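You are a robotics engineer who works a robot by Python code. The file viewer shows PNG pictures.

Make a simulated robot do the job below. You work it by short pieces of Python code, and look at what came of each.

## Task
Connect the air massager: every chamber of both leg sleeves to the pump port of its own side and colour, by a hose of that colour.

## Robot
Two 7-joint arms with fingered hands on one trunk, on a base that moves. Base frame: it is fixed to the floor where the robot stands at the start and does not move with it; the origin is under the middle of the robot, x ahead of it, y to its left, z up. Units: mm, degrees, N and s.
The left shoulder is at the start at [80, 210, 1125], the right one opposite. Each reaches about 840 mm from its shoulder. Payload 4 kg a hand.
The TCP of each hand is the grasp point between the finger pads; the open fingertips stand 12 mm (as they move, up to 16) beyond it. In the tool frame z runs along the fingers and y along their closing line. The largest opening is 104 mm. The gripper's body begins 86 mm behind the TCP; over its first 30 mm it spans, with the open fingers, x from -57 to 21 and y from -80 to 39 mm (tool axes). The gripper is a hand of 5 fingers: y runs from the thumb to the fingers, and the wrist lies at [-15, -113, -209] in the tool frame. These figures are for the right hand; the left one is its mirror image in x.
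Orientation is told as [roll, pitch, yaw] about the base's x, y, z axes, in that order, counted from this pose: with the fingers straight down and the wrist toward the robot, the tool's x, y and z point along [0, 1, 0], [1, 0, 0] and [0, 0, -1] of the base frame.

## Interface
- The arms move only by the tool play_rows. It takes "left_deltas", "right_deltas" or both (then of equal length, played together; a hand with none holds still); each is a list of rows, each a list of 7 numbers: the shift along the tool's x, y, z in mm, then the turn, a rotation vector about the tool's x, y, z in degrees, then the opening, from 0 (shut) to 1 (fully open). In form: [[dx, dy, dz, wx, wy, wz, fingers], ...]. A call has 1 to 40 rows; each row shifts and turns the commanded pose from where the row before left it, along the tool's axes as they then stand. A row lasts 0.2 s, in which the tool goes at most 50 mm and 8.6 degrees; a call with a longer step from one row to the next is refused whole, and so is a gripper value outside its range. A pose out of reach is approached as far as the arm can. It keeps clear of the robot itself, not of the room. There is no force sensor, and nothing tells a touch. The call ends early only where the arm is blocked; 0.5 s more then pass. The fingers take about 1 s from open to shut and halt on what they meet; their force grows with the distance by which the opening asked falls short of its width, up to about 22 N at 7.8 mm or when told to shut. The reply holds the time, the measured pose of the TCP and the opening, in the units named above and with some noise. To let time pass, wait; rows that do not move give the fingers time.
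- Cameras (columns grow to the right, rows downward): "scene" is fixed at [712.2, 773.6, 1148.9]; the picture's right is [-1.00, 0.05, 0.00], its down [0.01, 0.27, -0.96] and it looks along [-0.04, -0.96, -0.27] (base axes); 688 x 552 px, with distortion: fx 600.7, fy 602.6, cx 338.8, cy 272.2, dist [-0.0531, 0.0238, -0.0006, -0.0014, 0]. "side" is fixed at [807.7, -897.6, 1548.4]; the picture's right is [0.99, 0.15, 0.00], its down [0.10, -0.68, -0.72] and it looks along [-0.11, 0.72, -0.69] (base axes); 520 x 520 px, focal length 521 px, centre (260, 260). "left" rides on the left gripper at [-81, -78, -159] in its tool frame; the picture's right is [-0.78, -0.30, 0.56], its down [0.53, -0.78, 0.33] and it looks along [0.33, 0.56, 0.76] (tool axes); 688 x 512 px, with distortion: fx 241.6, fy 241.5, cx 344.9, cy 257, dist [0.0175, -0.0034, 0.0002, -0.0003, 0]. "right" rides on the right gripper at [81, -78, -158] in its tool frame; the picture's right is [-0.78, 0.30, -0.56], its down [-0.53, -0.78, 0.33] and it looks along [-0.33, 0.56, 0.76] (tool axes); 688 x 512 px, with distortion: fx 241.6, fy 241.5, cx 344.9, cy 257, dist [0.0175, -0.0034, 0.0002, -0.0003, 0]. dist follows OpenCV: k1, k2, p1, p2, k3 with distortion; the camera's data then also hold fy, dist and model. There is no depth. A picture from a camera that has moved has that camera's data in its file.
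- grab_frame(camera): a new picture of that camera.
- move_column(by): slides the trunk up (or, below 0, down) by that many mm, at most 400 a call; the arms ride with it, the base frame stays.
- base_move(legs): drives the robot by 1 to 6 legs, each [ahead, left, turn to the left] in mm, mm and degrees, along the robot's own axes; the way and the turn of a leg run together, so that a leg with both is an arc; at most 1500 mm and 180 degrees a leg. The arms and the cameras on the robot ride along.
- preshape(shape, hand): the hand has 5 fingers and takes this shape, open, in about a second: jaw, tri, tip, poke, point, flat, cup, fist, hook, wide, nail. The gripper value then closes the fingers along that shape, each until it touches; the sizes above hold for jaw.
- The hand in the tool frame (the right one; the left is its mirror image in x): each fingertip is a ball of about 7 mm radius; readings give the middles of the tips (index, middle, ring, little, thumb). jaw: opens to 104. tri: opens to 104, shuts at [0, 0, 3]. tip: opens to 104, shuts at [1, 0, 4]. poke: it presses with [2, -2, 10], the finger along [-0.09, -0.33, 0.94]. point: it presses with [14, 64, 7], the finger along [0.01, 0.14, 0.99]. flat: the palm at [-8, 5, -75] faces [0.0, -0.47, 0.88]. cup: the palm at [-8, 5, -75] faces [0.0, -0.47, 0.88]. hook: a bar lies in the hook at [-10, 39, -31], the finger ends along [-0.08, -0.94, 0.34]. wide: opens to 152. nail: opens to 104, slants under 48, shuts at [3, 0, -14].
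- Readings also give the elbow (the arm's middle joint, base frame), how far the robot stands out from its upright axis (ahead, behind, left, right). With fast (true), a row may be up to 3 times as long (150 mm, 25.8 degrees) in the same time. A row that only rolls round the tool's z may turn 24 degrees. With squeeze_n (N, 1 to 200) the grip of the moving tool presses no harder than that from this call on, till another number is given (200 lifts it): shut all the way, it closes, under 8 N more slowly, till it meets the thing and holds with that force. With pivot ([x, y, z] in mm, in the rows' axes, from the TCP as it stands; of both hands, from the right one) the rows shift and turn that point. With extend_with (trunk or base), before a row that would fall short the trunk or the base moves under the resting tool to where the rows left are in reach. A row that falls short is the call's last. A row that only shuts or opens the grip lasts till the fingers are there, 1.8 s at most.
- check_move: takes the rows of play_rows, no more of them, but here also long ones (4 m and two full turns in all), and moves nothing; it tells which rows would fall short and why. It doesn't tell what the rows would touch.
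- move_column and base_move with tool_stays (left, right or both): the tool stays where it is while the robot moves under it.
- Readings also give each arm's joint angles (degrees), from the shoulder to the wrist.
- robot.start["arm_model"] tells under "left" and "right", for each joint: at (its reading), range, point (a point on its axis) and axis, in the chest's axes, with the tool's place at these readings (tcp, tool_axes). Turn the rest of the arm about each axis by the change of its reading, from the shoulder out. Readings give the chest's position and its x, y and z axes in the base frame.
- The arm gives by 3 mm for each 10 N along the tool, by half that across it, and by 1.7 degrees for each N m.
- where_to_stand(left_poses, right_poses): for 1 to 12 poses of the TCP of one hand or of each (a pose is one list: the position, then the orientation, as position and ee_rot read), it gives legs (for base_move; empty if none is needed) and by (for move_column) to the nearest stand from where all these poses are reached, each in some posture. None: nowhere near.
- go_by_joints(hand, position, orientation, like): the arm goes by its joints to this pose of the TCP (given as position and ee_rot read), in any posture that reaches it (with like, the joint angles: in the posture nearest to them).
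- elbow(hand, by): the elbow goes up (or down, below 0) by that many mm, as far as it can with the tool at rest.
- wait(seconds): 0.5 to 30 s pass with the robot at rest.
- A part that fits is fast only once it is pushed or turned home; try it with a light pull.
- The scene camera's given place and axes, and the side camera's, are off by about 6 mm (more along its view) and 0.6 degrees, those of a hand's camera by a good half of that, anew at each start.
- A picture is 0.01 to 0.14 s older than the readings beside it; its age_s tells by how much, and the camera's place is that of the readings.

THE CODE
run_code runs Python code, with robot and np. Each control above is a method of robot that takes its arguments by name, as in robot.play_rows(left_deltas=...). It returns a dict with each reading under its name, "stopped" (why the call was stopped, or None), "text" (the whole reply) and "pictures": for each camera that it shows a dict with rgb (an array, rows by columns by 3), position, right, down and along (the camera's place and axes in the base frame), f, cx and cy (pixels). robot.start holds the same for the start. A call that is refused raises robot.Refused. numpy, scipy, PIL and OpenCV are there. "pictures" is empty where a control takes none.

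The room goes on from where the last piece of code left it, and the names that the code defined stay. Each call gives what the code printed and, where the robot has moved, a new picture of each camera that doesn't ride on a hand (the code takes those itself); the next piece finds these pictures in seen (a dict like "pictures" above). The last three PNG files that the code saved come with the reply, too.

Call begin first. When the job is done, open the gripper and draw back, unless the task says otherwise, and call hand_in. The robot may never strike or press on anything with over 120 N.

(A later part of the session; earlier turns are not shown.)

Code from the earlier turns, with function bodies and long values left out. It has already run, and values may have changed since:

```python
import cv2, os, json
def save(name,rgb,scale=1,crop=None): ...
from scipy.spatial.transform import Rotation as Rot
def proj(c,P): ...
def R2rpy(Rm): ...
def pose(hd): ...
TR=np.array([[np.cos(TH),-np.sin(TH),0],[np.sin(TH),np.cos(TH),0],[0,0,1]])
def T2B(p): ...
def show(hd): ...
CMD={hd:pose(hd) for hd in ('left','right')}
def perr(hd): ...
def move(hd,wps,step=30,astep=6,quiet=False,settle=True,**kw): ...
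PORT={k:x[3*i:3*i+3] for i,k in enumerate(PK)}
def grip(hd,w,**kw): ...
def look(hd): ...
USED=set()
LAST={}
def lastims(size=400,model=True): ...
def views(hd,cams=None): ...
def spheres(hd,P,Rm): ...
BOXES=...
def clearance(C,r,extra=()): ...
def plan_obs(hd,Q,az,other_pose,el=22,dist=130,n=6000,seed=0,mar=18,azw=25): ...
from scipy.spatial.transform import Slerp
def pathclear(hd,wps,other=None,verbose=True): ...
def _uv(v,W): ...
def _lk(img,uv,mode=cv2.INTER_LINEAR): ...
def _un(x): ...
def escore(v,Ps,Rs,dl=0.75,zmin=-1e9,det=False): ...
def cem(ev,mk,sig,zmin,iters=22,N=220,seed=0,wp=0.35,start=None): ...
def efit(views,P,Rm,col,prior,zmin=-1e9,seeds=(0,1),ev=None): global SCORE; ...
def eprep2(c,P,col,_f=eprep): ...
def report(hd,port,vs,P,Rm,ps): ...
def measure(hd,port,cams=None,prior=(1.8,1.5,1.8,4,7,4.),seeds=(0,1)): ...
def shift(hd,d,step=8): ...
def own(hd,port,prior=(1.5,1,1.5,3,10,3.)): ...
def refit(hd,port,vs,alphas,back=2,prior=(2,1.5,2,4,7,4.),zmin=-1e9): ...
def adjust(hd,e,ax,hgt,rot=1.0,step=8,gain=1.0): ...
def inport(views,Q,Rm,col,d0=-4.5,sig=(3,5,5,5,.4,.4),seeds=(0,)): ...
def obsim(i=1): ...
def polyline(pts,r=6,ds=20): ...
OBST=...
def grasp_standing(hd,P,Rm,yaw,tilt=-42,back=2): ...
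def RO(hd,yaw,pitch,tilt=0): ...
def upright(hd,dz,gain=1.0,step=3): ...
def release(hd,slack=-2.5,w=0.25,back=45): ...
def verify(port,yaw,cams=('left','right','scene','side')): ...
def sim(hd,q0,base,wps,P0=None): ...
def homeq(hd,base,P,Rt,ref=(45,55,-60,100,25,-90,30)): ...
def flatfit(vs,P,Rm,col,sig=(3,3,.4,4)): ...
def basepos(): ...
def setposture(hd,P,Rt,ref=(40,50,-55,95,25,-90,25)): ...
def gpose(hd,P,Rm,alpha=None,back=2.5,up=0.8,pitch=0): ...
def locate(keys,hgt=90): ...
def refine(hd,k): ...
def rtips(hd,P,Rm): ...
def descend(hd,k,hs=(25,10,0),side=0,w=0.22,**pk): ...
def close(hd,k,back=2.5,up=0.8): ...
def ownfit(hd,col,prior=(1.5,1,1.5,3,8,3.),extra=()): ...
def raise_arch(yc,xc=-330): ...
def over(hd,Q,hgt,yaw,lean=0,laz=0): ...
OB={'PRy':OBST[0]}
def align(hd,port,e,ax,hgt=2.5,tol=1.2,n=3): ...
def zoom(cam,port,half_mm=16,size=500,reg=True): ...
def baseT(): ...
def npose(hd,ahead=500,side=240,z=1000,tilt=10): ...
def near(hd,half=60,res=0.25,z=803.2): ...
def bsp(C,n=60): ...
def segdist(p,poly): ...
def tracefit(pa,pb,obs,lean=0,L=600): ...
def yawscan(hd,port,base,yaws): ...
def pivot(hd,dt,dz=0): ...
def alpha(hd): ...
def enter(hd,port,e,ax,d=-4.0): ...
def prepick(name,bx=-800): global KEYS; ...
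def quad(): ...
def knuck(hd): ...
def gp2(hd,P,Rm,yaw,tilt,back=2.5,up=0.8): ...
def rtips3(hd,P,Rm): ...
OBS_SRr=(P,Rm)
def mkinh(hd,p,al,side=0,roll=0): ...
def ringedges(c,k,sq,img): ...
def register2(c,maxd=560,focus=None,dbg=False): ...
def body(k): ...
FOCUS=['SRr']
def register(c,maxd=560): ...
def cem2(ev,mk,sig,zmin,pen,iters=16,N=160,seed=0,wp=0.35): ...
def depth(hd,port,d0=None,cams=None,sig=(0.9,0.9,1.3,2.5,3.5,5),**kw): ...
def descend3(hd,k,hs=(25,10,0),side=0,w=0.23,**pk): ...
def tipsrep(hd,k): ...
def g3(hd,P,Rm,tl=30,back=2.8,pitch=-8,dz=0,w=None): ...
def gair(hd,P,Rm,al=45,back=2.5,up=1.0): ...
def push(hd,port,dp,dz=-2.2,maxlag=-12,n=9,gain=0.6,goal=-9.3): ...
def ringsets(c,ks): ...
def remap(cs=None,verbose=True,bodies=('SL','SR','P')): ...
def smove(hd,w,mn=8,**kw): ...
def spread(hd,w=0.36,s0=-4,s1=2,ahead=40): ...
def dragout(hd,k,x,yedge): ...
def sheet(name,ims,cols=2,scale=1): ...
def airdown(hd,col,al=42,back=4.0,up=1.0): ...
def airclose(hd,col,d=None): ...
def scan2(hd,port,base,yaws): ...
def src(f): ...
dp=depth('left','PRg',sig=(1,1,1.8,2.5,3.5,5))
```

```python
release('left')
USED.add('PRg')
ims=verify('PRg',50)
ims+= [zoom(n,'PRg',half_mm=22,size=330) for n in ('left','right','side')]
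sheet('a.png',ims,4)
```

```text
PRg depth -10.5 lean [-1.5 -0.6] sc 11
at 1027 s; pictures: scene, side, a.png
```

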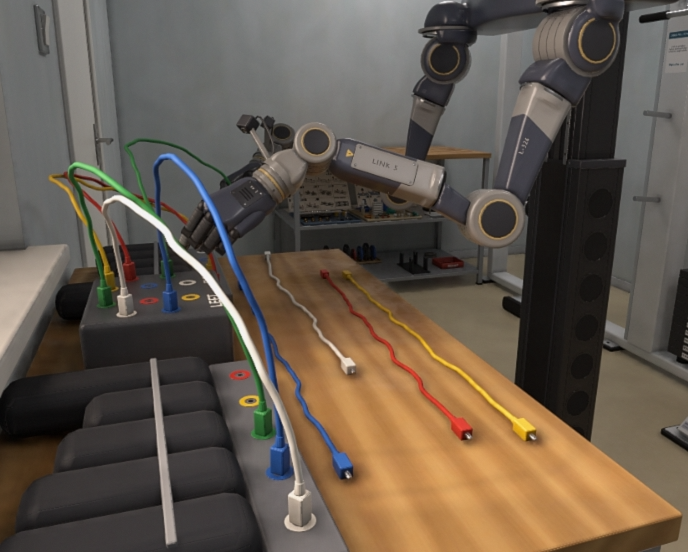

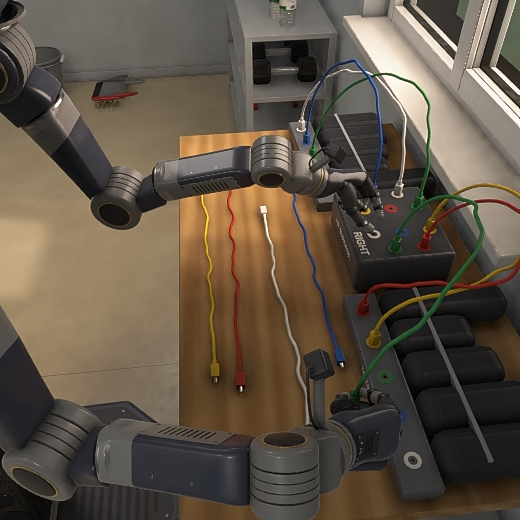

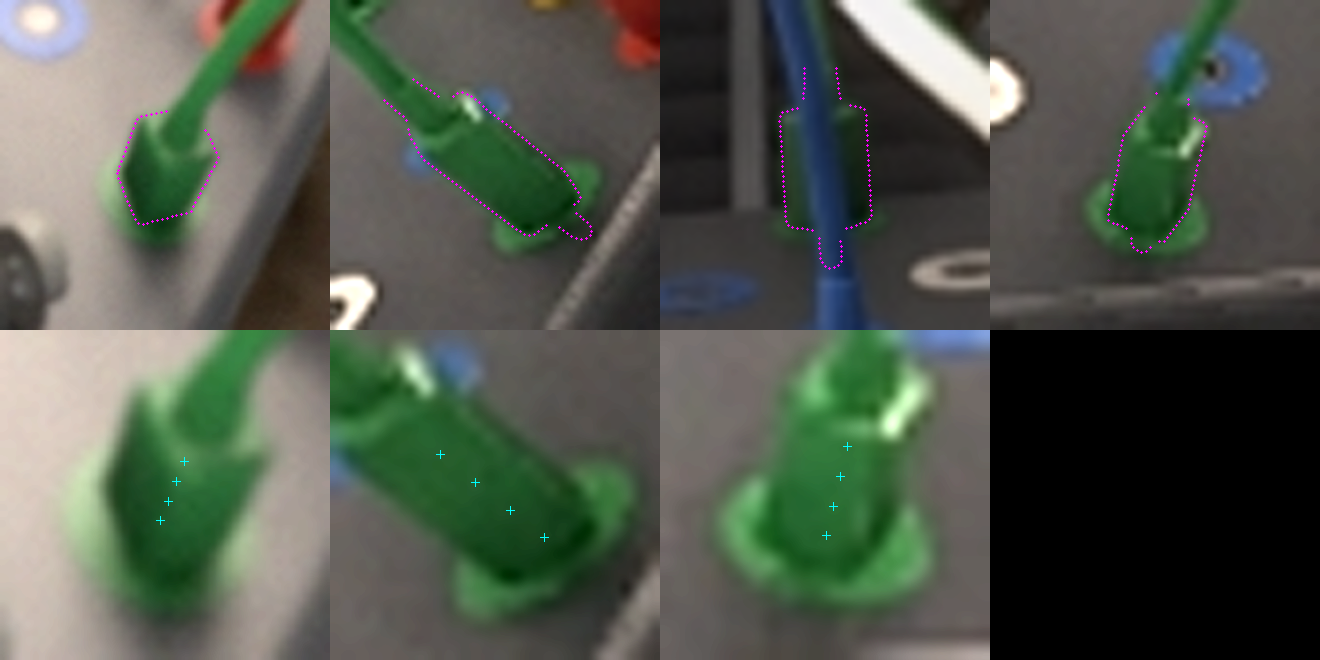

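```python
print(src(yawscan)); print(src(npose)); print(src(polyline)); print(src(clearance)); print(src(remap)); print(OB.keys(), len(OBST))
remap()
yawscan('right','SRg',baseT(),[-60,-50,-40,-30,-20,-10])
print(OBS_SRr)
```

```text
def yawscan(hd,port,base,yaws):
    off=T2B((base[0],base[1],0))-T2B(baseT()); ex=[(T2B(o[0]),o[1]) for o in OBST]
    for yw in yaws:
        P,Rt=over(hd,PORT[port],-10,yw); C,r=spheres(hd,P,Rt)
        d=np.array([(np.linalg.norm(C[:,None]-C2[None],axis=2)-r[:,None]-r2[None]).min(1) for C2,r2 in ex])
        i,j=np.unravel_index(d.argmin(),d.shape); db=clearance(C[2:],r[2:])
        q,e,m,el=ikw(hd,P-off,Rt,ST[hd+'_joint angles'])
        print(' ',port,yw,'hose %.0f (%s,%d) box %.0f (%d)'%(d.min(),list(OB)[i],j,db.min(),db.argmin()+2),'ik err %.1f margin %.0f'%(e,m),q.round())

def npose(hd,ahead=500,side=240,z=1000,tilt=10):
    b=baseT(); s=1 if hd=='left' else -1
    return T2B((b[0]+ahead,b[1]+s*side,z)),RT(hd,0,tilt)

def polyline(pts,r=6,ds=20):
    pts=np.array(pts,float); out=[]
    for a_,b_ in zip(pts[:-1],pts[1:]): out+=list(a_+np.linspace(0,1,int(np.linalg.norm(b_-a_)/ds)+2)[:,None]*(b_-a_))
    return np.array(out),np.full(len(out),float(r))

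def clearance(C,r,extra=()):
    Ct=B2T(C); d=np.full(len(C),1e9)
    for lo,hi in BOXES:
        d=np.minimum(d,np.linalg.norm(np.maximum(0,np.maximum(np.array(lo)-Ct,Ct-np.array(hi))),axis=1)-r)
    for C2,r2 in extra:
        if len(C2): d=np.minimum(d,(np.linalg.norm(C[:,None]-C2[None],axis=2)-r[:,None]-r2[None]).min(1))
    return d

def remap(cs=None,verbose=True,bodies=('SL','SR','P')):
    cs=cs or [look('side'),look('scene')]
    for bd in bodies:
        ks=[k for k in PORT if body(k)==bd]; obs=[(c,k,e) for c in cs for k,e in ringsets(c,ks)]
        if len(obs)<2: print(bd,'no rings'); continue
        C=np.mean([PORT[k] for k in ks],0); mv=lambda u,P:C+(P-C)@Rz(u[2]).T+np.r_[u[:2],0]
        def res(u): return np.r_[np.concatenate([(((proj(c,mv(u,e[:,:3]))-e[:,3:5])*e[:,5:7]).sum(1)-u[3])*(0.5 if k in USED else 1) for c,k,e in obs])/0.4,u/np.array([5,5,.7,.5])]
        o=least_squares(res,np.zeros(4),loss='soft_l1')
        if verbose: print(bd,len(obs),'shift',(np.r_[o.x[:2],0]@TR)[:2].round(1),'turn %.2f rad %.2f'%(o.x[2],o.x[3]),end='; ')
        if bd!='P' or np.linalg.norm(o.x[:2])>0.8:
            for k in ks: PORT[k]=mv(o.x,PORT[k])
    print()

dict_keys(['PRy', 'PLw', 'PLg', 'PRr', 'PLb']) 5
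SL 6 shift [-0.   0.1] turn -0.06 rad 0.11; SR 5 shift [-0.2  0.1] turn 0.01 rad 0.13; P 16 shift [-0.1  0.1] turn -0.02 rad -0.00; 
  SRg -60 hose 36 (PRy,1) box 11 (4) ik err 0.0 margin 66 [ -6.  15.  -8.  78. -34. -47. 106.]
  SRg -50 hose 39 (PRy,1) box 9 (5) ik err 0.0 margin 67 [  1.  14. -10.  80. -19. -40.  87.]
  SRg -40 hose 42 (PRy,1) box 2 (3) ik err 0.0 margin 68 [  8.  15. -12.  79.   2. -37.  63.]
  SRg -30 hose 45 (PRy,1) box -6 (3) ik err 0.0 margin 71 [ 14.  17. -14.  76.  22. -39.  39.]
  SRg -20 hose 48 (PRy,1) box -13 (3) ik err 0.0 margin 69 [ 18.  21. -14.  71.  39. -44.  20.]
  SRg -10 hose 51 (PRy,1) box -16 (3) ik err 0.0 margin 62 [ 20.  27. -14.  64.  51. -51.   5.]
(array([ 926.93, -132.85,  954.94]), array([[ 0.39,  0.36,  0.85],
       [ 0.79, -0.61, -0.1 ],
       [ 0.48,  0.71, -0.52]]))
at 1027 s; pictures: none, as the robot has not moved
```

```python
smove('left',[(CMD['left'][0]+TR@np.array([-30,0,25]),None)])
w=[over('right',T2B((-150,-370,890)),0,-30,6,-10), over('right',PORT['SRg'],30,-50,4,0)]
smove('right',w,step=15,astep=4)
im=ownfit('right','g')
quad()
```

```text
clearance (47, 1, array([-78., -58., 947.])) joint margin 52 q2min 28 q end [ -2.  28. -15.  87. -18. -63.  81.]
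 clearance (7, 0, array([-104., -326.,  889.])) joint margin 41 q2min 17 q end [  6.  19. -16.  85. -13. -53.  84.]
Traceback (most recent call last):
  File "code234", line 4, in <module>
    smove('right',w,step=15,astep=4)
    ~~~~~^^^^^^^^^^^^^^^^^^^^^^^^^^^
  File "code212", line 2, in smove
    if pathclear(hd,w)<mn: raise Stop('clearance')
                           ^^^^^^^^^^^^^^^^^^^^^^^
Stop: clearance
at 1028 s; pictures: scene, side
```

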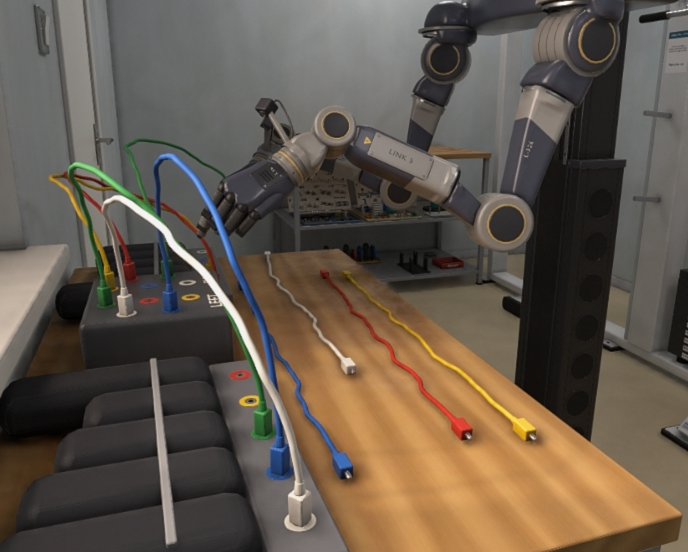

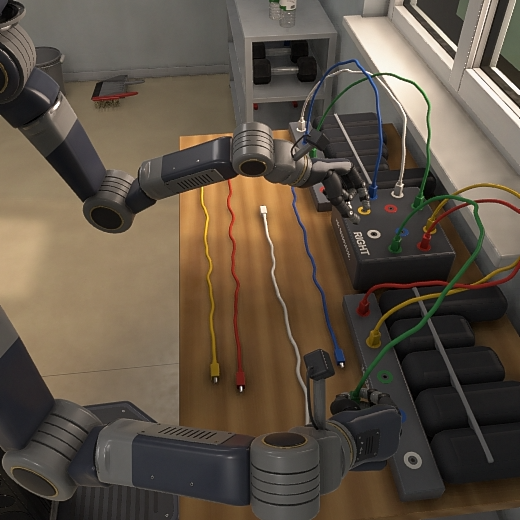

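```python
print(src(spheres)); print(BOXES)
C,r=spheres('right',*w[1]); print(r, clearance(C,r).round())
for k in OB: print(k,(np.linalg.norm(C[:,None]-T2B(OB[k][0])[None],axis=2)-r[:,None]-OB[k][1][None]).min(1).round())
print(OB['PRy'][0][::3].round())
```

```text
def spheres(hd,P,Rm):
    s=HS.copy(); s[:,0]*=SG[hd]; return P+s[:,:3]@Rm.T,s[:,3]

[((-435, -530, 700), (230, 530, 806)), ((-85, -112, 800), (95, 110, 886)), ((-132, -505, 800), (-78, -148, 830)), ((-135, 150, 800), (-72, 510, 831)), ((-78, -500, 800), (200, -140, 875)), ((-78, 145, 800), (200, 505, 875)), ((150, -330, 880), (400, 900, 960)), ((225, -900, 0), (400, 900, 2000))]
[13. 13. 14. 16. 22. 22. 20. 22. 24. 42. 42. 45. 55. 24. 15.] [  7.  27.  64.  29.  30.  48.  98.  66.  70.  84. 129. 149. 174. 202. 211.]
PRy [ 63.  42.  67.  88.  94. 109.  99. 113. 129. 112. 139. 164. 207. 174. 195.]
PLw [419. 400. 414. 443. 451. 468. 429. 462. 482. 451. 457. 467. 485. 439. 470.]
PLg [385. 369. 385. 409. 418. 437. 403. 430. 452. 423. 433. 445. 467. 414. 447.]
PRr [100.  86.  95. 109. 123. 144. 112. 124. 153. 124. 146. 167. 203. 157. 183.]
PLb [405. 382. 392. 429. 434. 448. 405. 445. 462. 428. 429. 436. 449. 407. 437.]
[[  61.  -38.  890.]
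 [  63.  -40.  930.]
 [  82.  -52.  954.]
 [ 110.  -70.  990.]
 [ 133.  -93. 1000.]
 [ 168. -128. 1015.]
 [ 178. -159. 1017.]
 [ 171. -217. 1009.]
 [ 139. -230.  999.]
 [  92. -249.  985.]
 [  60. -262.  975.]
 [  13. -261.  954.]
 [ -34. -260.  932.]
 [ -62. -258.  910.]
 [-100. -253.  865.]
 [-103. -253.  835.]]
at 1028 s; pictures: none, as the robot has not moved
```

```python
smove('right',w,mn=3,step=15,astep=4)
im=ownfit('right','g')
quad()
```

```text
clearance (7, 0, array([-104., -326.,  889.])) joint margin 41 q2min 17 q end [  6.  19. -16.  85. -13. -53.  84.]
right T [-107.62 -324.72  891.3 ] rpy [ 44.1   3.4 -35.3] w 8.8 q [  5.  18. -16.  86. -13. -54.  83.] elb [-573. -408.  948.]
  err [ 4.13 -0.52 -1.89] [-0.08 -0.09 -0.21]
right inh [-2.2  1.   5.9] al 42 side -0 lean [5. 0.] sc -2 w 8.8
at 1032 s; pictures: scene, side, a.png
```

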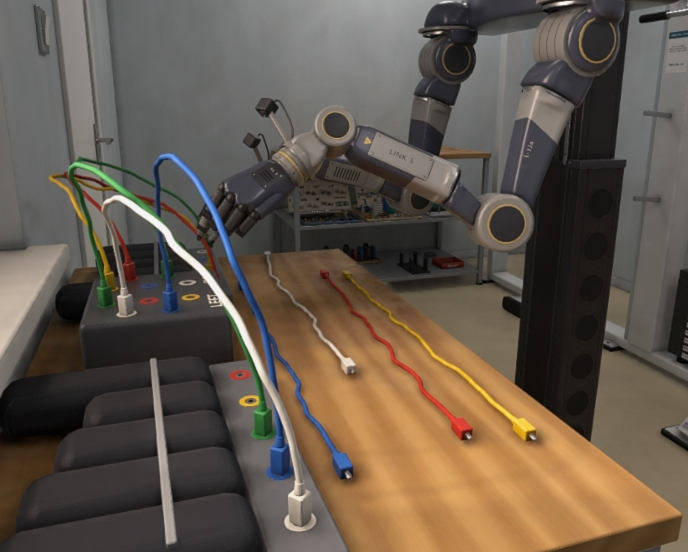

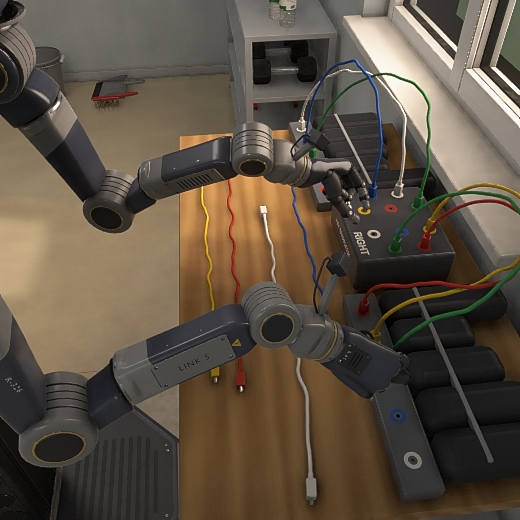

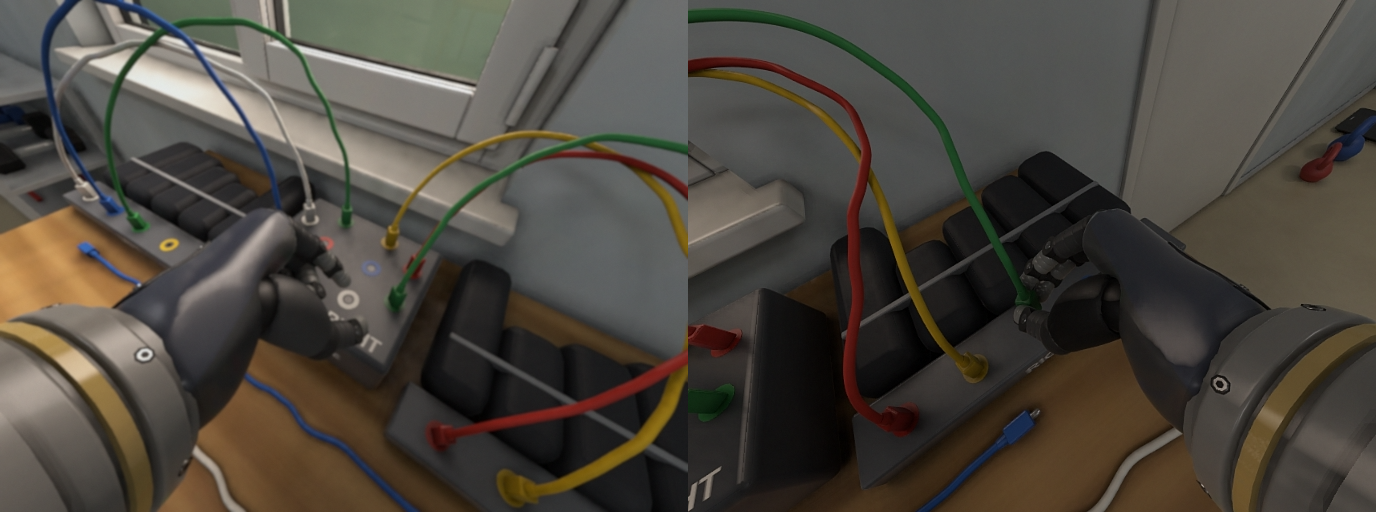

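```python
OB['PRg']=polyline([(-23,-84,890),(-20,-85,940),(10,-95,985),(70,-130,1022),(150,-200,1035),(130,-280,1015),(20,-320,965),(-60,-325,925),(-103,-323,870)],r=8)
OBST[:]=list(OB.values())
cs={n:look(n) for n in ('side','scene','left')}
for n,c in cs.items():
    im=c['rgb'].copy()
    for p in proj(c,T2B(OB['PRg'][0])): cv2.circle(im,(int(p[0]),int(p[1])),2,(255,0,255),-1)
    cs[n]=im
sheet('a.png',[cs['side'],cs['scene'][:520,:520],cs['left'][:,168:]],3)
good=plan_obs('left',PORT['SRg'],125,over('right',PORT['SRg'],0,-50),el=20,dist=140)
```

```text
obs [ -91. -155.  933.] [-13. -68. -16.] (136, 19, 271, 21) [-21.  19.  17.  59. -46.  36.  46.]
obs [ -30. -180.  936.] [ 28. -61. -71.] (116, 18, 253, 20) [  7.  46. -39.  28. -25.  50.  37.]
obs [ -45. -188.  968.] [ 41. -50. -75.] (124, 26, 256, 30) [ 20.  43. -60.  56. -23.  21.  34.]
obs [-113. -147.  954.] [ 39. -60. -64.] (136, 17, 293, 47) [  1.  14. -11.  72. -54.  29.  40.]
at 1032 s; pictures: a.png
```

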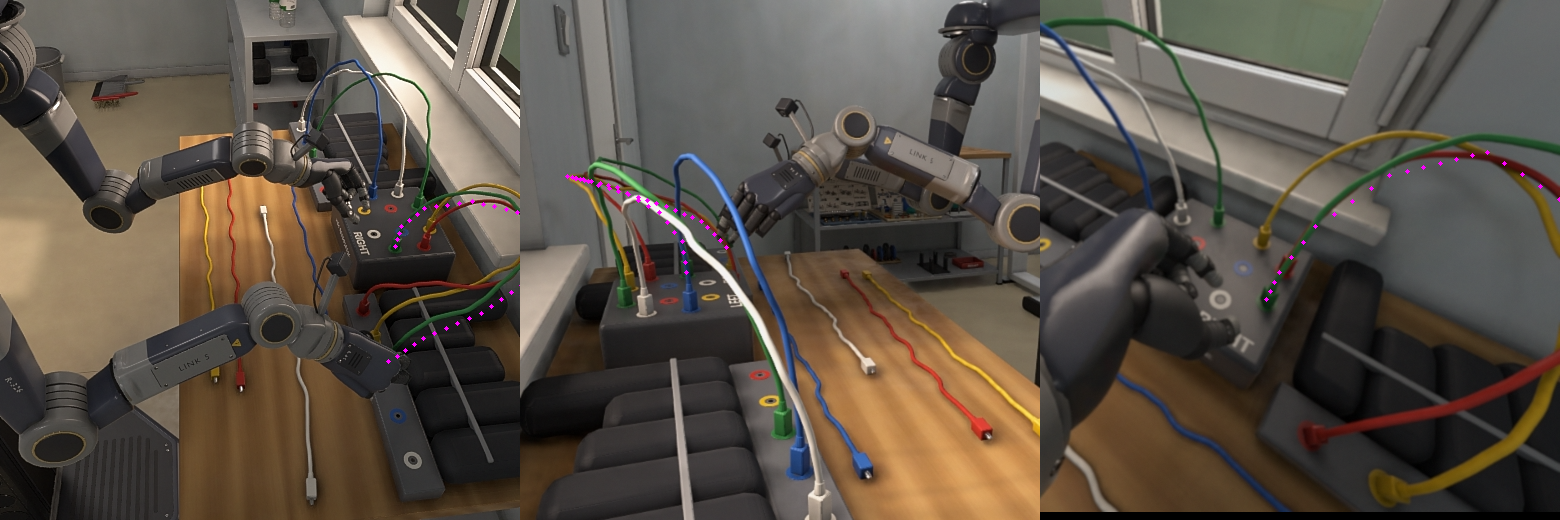

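```python
OB['PRg']=polyline([(-23,-84,890),(-20,-85,940),(15,-90,990),(80,-115,1030),(160,-190,1045),(130,-270,1025),(20,-310,975),(-60,-322,930),(-103,-323,870)],r=8)
OBST[:]=list(OB.values())
op=over('right',PORT['SRg'],0,-50)
G=[]
for az,sd_ in ((115,1),(130,2),(145,3)):
    G+=plan_obs('left',PORT['SRg'],az,op,el=20,dist=120,n=14000,seed=sd_,mar=14,azw=15)
```

```text
obs [ -38. -152.  959.] [ 47. -54. -87.] (115, 18, 284, 33) [ 18.  45. -51.  41. -26.  45.  33.]
obs [ -36. -197.  959.] [ 25. -57. -82.] (111, 24, 280, 23) [  8.  59. -72.  19.  -3.  59.  44.]
obs [ -70. -169.  943.] [ 15. -64. -59.] (124, 19, 284, 22) [ 21.  39. -56.  48. -18.  40.  42.]
obs [ -98. -140.  993.] [  1. -77. -53.] (122, 20, 335, 67) [ 25.  39. -56.  46. -13.  58.  49.]
obs [ -34. -171.  944.] [ 48. -43. -73.] (123, 21, 240, 32) [ 16.  38. -50.  56. -37.  16.  31.]
obs [-120. -263.  965.] [ 26. -74. -95.] (128, 18, 259, 29) [ -1.  50. -50.  17. -12.  76.  44.]
obs [ -51. -168.  922.] [-11. -58. -24.] (127, 25, 256, 19) [ 14.  33. -43.  52. -20.  23.  47.]
obs [ -88. -140.  958.] [  7. -61. -38.] (131, 24, 302, 49) [ 32.  29. -59.  69. -20.  19.  42.]
obs [-117. -140.  876.] [-13. -53.   2.] (147, 18, 249, 19) [  22.   16.  -59.   69. -103.  -26.  127.]
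obs [-118. -212.  983.] [ 27. -81. -53.] (150, 20, 246, 32) [  21.   47. -102.   59. -103.  -62.  154.]
obs [-133. -151.  894.] [-10. -58.   3.] (153, 18, 254, 28) [  19.   13.  -57.   72. -108.  -32.  126.]
obs [-158. -115.  924.] [ 37. -40. -26.] (154, 21, 267, 63) [  1.   9. -35.  88. -69. -38.  46.]
at 1032 s; pictures: none, as the robot has not moved
```

```python
Po,Ro=G[4][:2]
Rm=Slerp([0,1],Rot.from_matrix([CMD['left'][1],Ro]))
w=[(T2B((-120,-90,985)),Rm(0.35).as_matrix()),(T2B((-100,-160,975)),Rm(0.85).as_matrix()),(Po,Ro)]
pathclear('left',w)
for i in range(3): pathclear('left',w[:i+1])
```

```text
clearance (32, 3, array([ -34., -171.,  944.])) joint margin 51 q2min 15 q end [ 21.  43. -66.  56.  -2.  14.   8.]
 clearance (57, 0, array([-97., -63., 964.])) joint margin 51 q2min 16 q end [  3.  16. -24.  96. -25. -40.  55.]
 clearance (50, 1, array([-100., -160.,  975.])) joint margin 51 q2min 15 q end [ 30.  27. -62.  82.  -3.  -5.   7.]
 clearance (32, 3, array([ -34., -171.,  944.])) joint margin 51 q2min 15 q end [ 21.  43. -66.  56.  -2.  14.   8.]
at 1032 s; pictures: none, as the robot has not moved
```

```python
smove('left',w,step=20,astep=6); show('left')
FOCUS[0]='SRg'; LAST['cams']=('right','left')
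vs=views('right')
e,ax=refit('right','SRg',vs,(36,43,50),back=5,prior=(2.5,1.5,2.5,4,7,4.))
sheet('a.png',lastims(440)+lastims(440,False),2)
save('b.png',vs[1]['rgb'])
```

```text
clearance (32, 3, array([ -34., -171.,  944.])) joint margin 51 q2min 15 q end [ 21.  43. -66.  56.  -2.  14.   8.]
left T [ -33.83 -168.74  947.7 ] rpy [ 47.9 -43.  -58.1] w 24.0 q [ 22.  43. -66.  58.  -1.  13.   7.] elb [-491.  118. 1010.]
[(-7, 36), (-7, 43), (-12, 50)]
SRg tip [-5.8 -1.3 29.8] lean [10.6  1.1] | inh [-4.1  3.9 10.1] al 37 sc -7 sp 0.0 w 10.5 lag [ 3.8 -1.6 -1.9]
at 1037 s; pictures: scene, side, a.png, b.png
```

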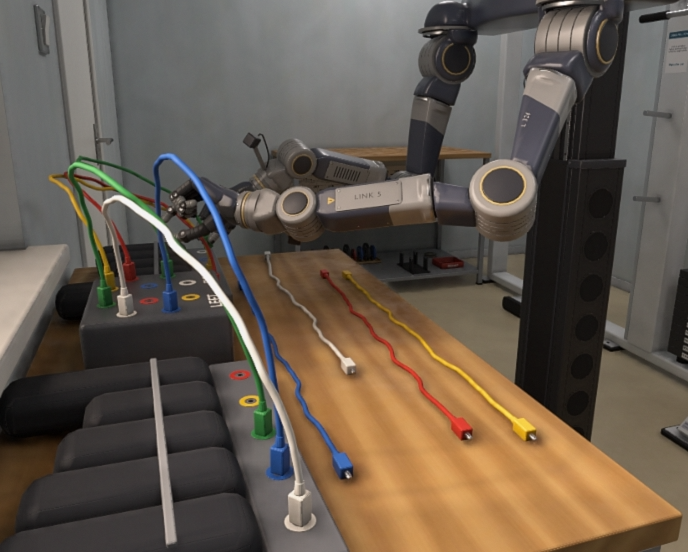

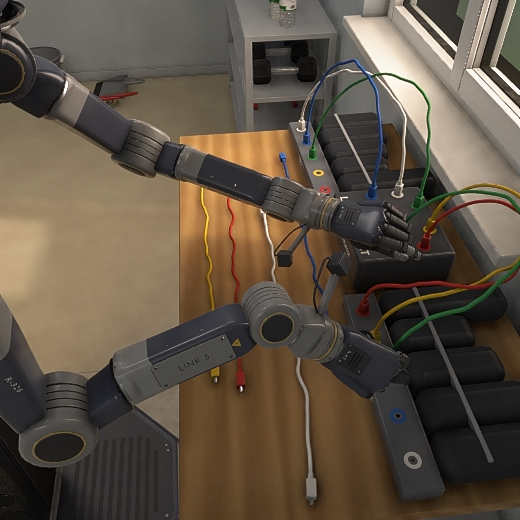

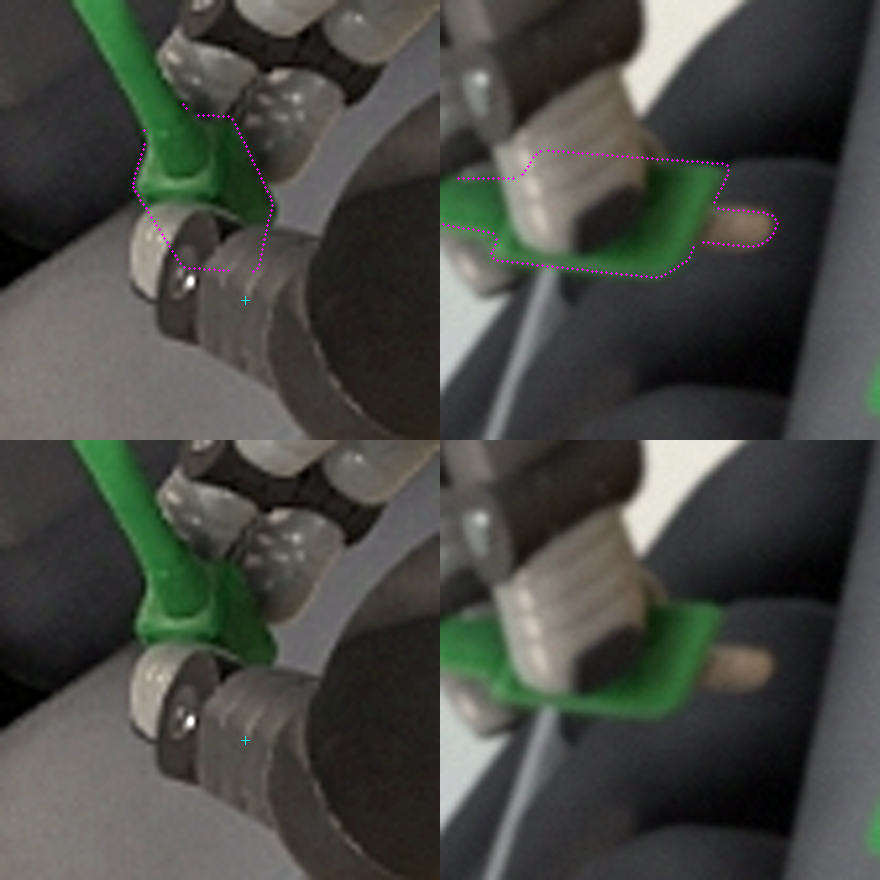

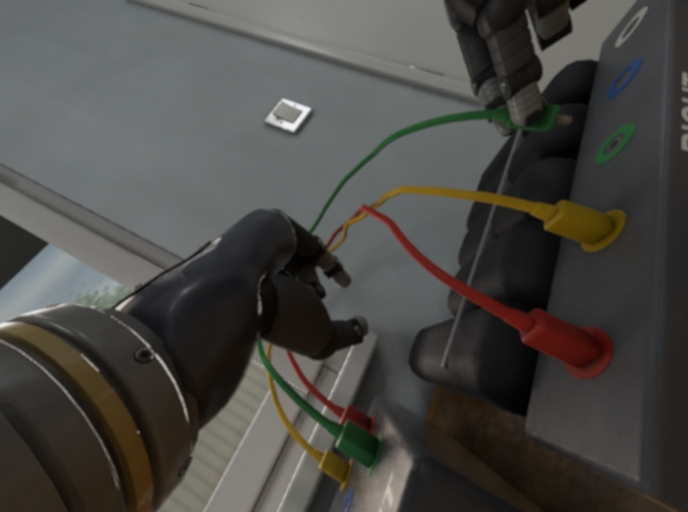

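```python
adjust('right',e,ax,10,rot=0.7)
e,ax=measure('right','SRg',prior=(2,1.5,2,4,7,4.)); print(knuck('right'))
adjust('right',e,ax,3.5,rot=0.7)
e,ax=measure('right','SRg'); print(knuck('right'))
sheet('a.png',lastims(440)+lastims(440,False),2)
```

```text
SRg tip [ 2.3 -0.1 10. ] lean [1.6 1. ] | inh [-4.6  1.   9.2] al 38 sc -2 sp 0.1 w 10.5 lag [ 0.4 -2.  -1.8]
(np.float64(15.6), 3)
SRg tip [-0.4  1.5  3.2] lean [ 2.5 -0.6] | inh [-3.9  0.1  6.8] al 37 sc 0 sp 0.4 w 10.5 lag [-0.5 -2.  -1.3]
(np.float64(13.2), 3)
at 1039 s; pictures: scene, side, a.png
```

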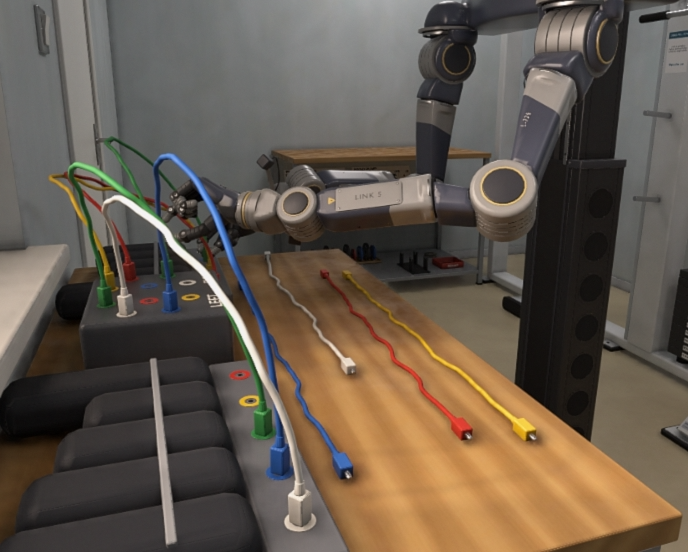

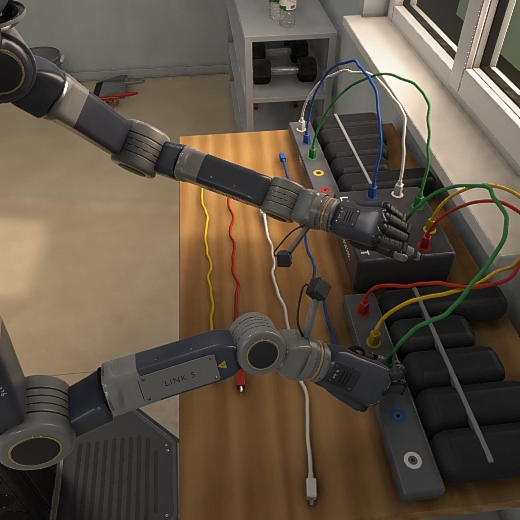

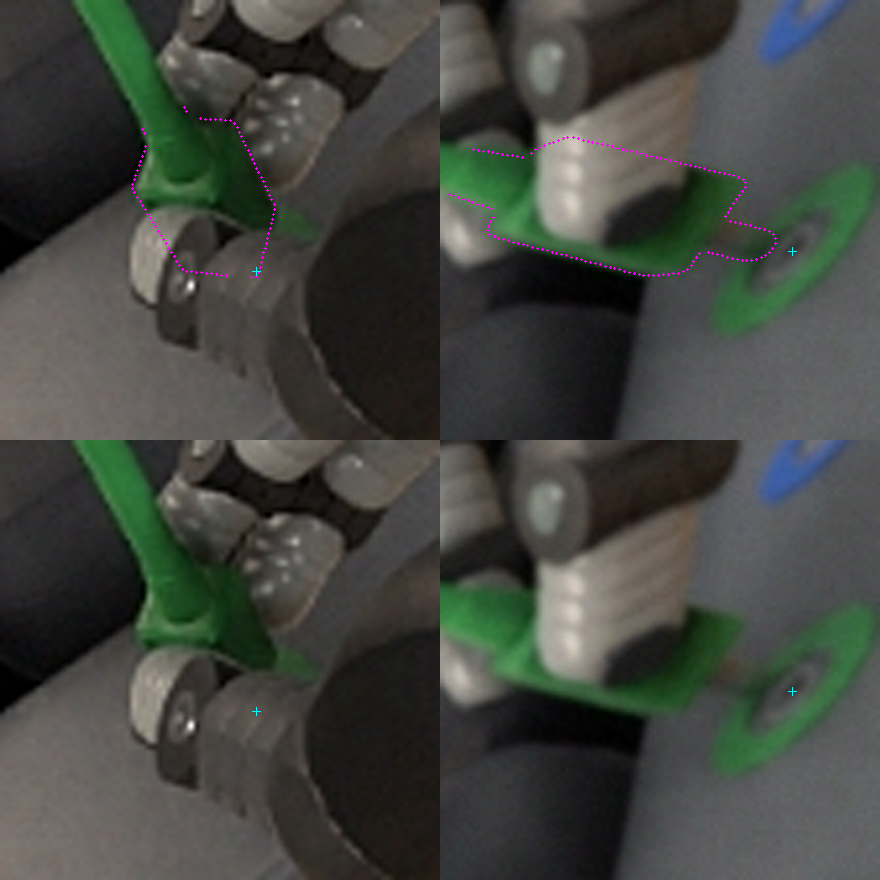

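```python
e,ax=align('right','SRg',e,ax,hgt=2.5,n=1)
dp=enter('right','SRg',e,ax,d=-4.5)
sheet('a.png',lastims(440)+lastims(440,False),2)
```

```text
SRg tip [ 0.8 -0.6  1.7] lean [0.4 0.5] | inh [-3.4  2.2  7.4] al 37 sc -0 sp 0.0 w 10.5 lag [ 1.3 -2.5  0.5]
SRg depth -3.0 lean [-1.6 -3.7] off [0.3 0.1] sc -1 cmd z 855.6 lag [ 0.8 -0.9 -1.9] inh [-3.8  1.4  7.3] al 40 knuck 11.3
at 1043 s; pictures: scene, side, a.png
```

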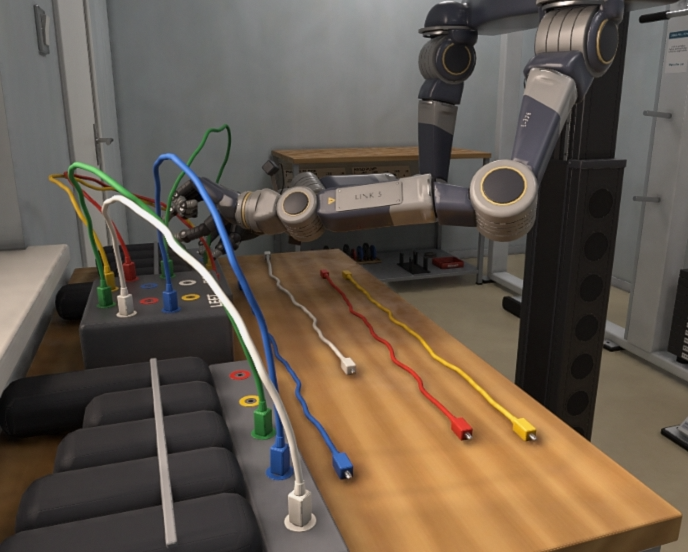

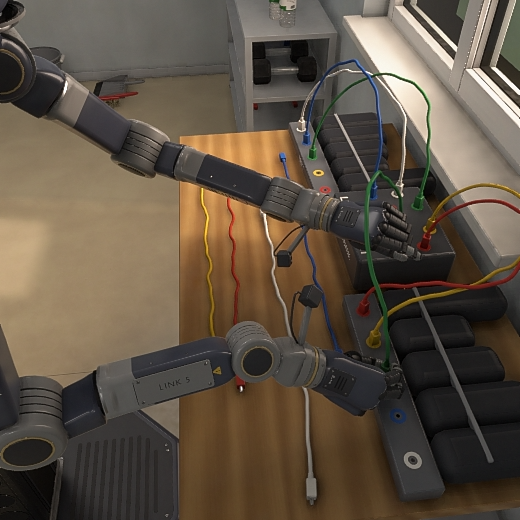

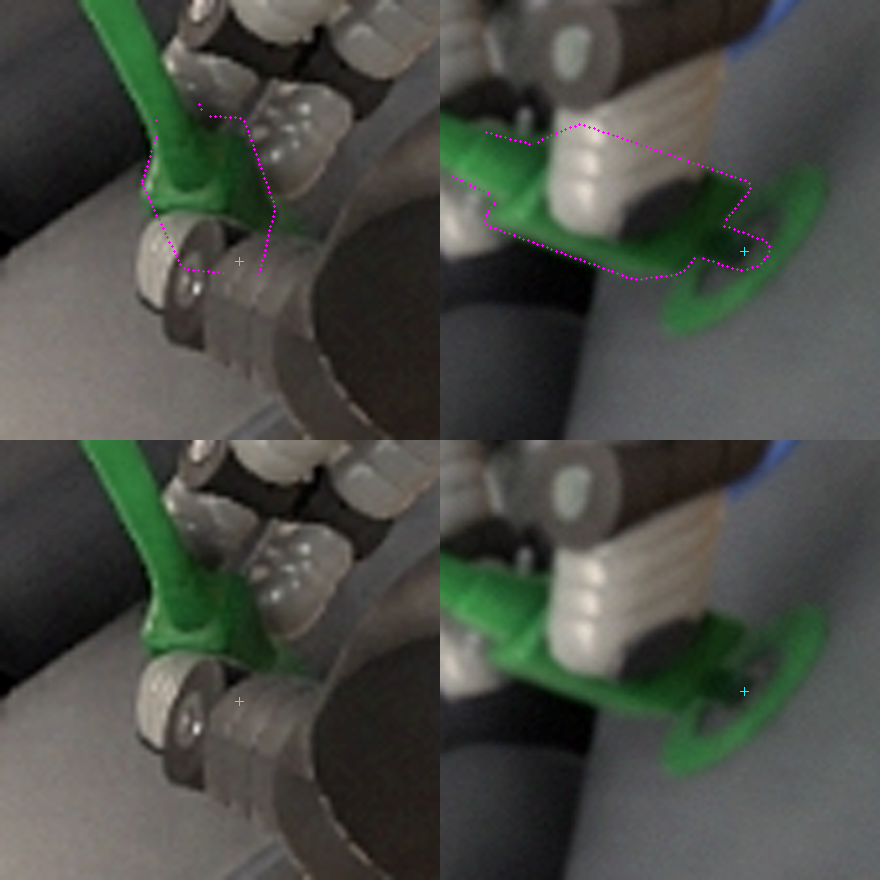

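```python
dp=push('right','SRg',dp,n=5)
sheet('a.png',lastims(440)+lastims(440,False),2)
```

```text
SRg depth -3.2 lean [-2.8 -1. ] off [-0.2  0.1] sc 0 cmd z 853.5 lag [ 1.4 -0.7 -3.2] inh [-3.8  1.1  7.5] al 42 knuck 13.2
SRg depth -4.7 lean [ 1.6 -0.3] off [0.2 0. ] sc -0 cmd z 851.5 lag [ 0.5 -0.5 -4.9] inh [-4.2 -0.1  8.3] al 40 knuck 12.0
SRg depth -5.5 lean [0.7 1. ] off [-0.1  0.1] sc 0 cmd z 849.2 lag [-0.5 -0.4 -5.4] inh [-3.5  0.   8.5] al 39 knuck 11.3
SRg depth -5.5 lean [-0.6 -0.4] off [ 0.3 -0.1] sc -0 cmd z 847.0 lag [-0.3 -0.6 -7.9] inh [-3.3  0.1  7.6] al 40 knuck 10.6
SRg depth -5.7 lean [ 1.1 -0.1] off [0.1 0.1] sc 0 cmd z 845.8 lag [ 0.5 -1.1 -8.5] inh [-3.5  1.   7.7] al 38 knuck 10.6
at 1051 s; pictures: scene, side, a.png
```

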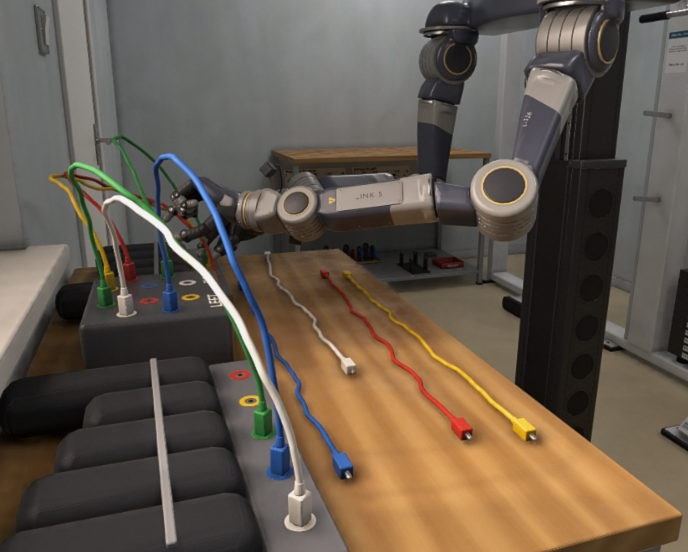

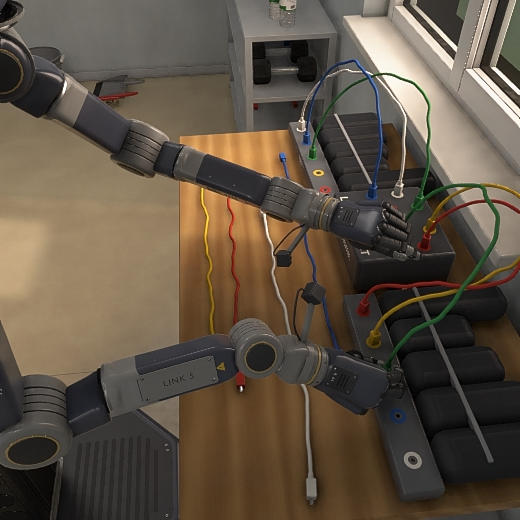

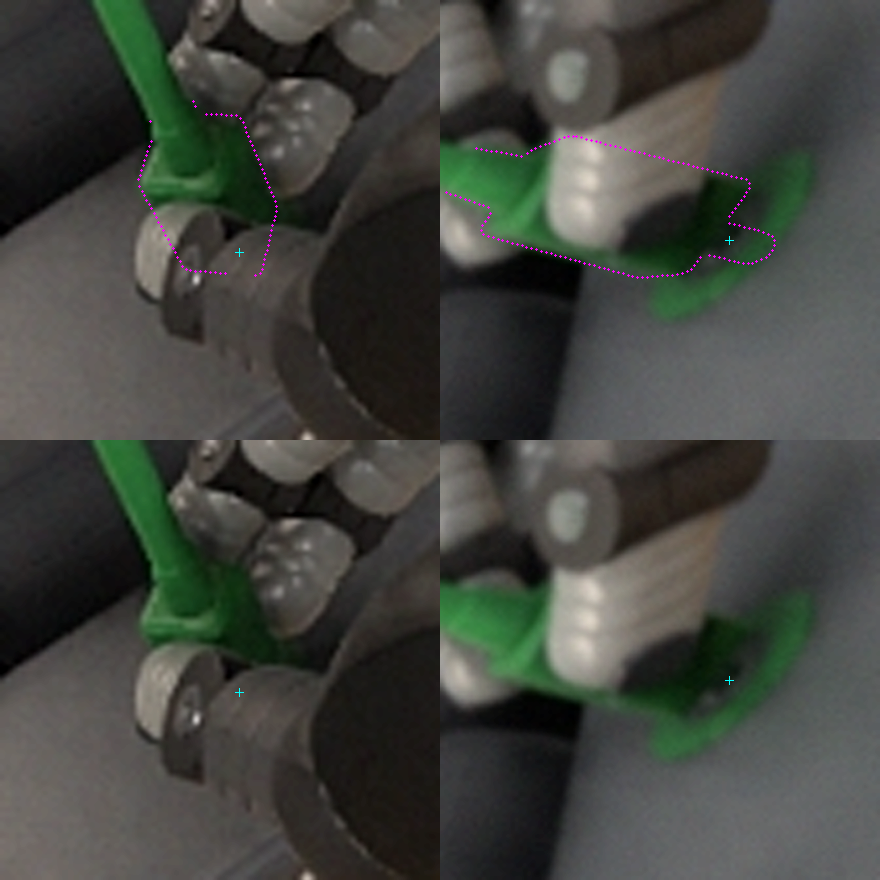

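```python
dp=push('right','SRg',dp,n=4)
sheet('a.png',lastims(440)+lastims(440,False),2)
```

```text
SRg depth -10.6 lean [-0.3  0.6] off [0.3 0.3] sc -1 cmd z 844.5 lag [-0.1 -0.7 -5.3] inh [-3.5  0.2  8. ] al 39 knuck 6.8
at 1052 s; pictures: scene, side, a.png
```

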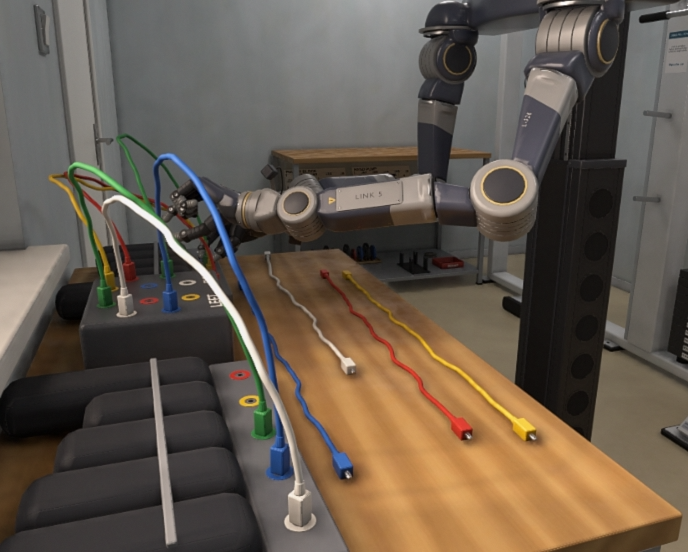

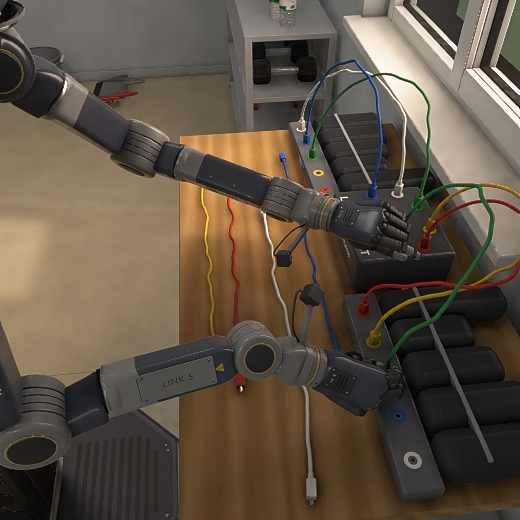

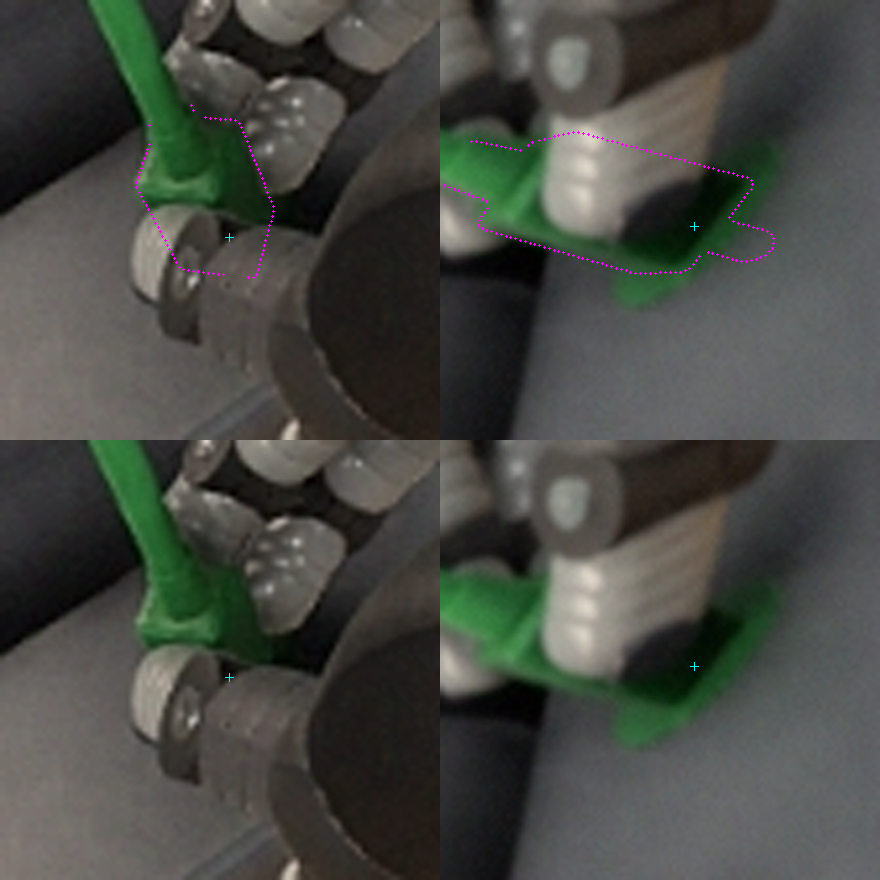

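```python
def release(hd,slack=-2.5,w=0.25,back=45):
    lag=perr(hd)[0][2]
    if lag<slack: shift(hd,(0,0,slack-lag),step=4)
    grip(hd,0.14); grip(hd,w)
    P,Rm=CMD[hd]; z=Rm[:,2].copy(); z[2]=0; z/=np.linalg.norm(z)
    move(hd,[(P-z*10+[0,0,10],None)],step=10,quiet=True,settle=False)
    smove(hd,[(P-z*back+[0,0,back*0.9],None)],mn=0,step=10)
shift('right',(0,0,-2),step=3); print(perr('right')[0])
release('right')
USED.add('SRg')
ims=verify('SRg',-50)
ims+= [zoom(n,'SRg',half_mm=22,size=330) for n in ('left','right')]
sheet('a.png',ims,3)
```

```text
[ 0.03 -0.58 -6.88]
 clearance (14, 0, array([-128., -342.,  872.])) joint margin 54 q2min 5 q end [  8.   5. -13.  93. -17. -38.  81.]
SRg depth -10.6 lean [1.1 1. ] sc -2
at 1058 s; pictures: scene, side, a.png
```

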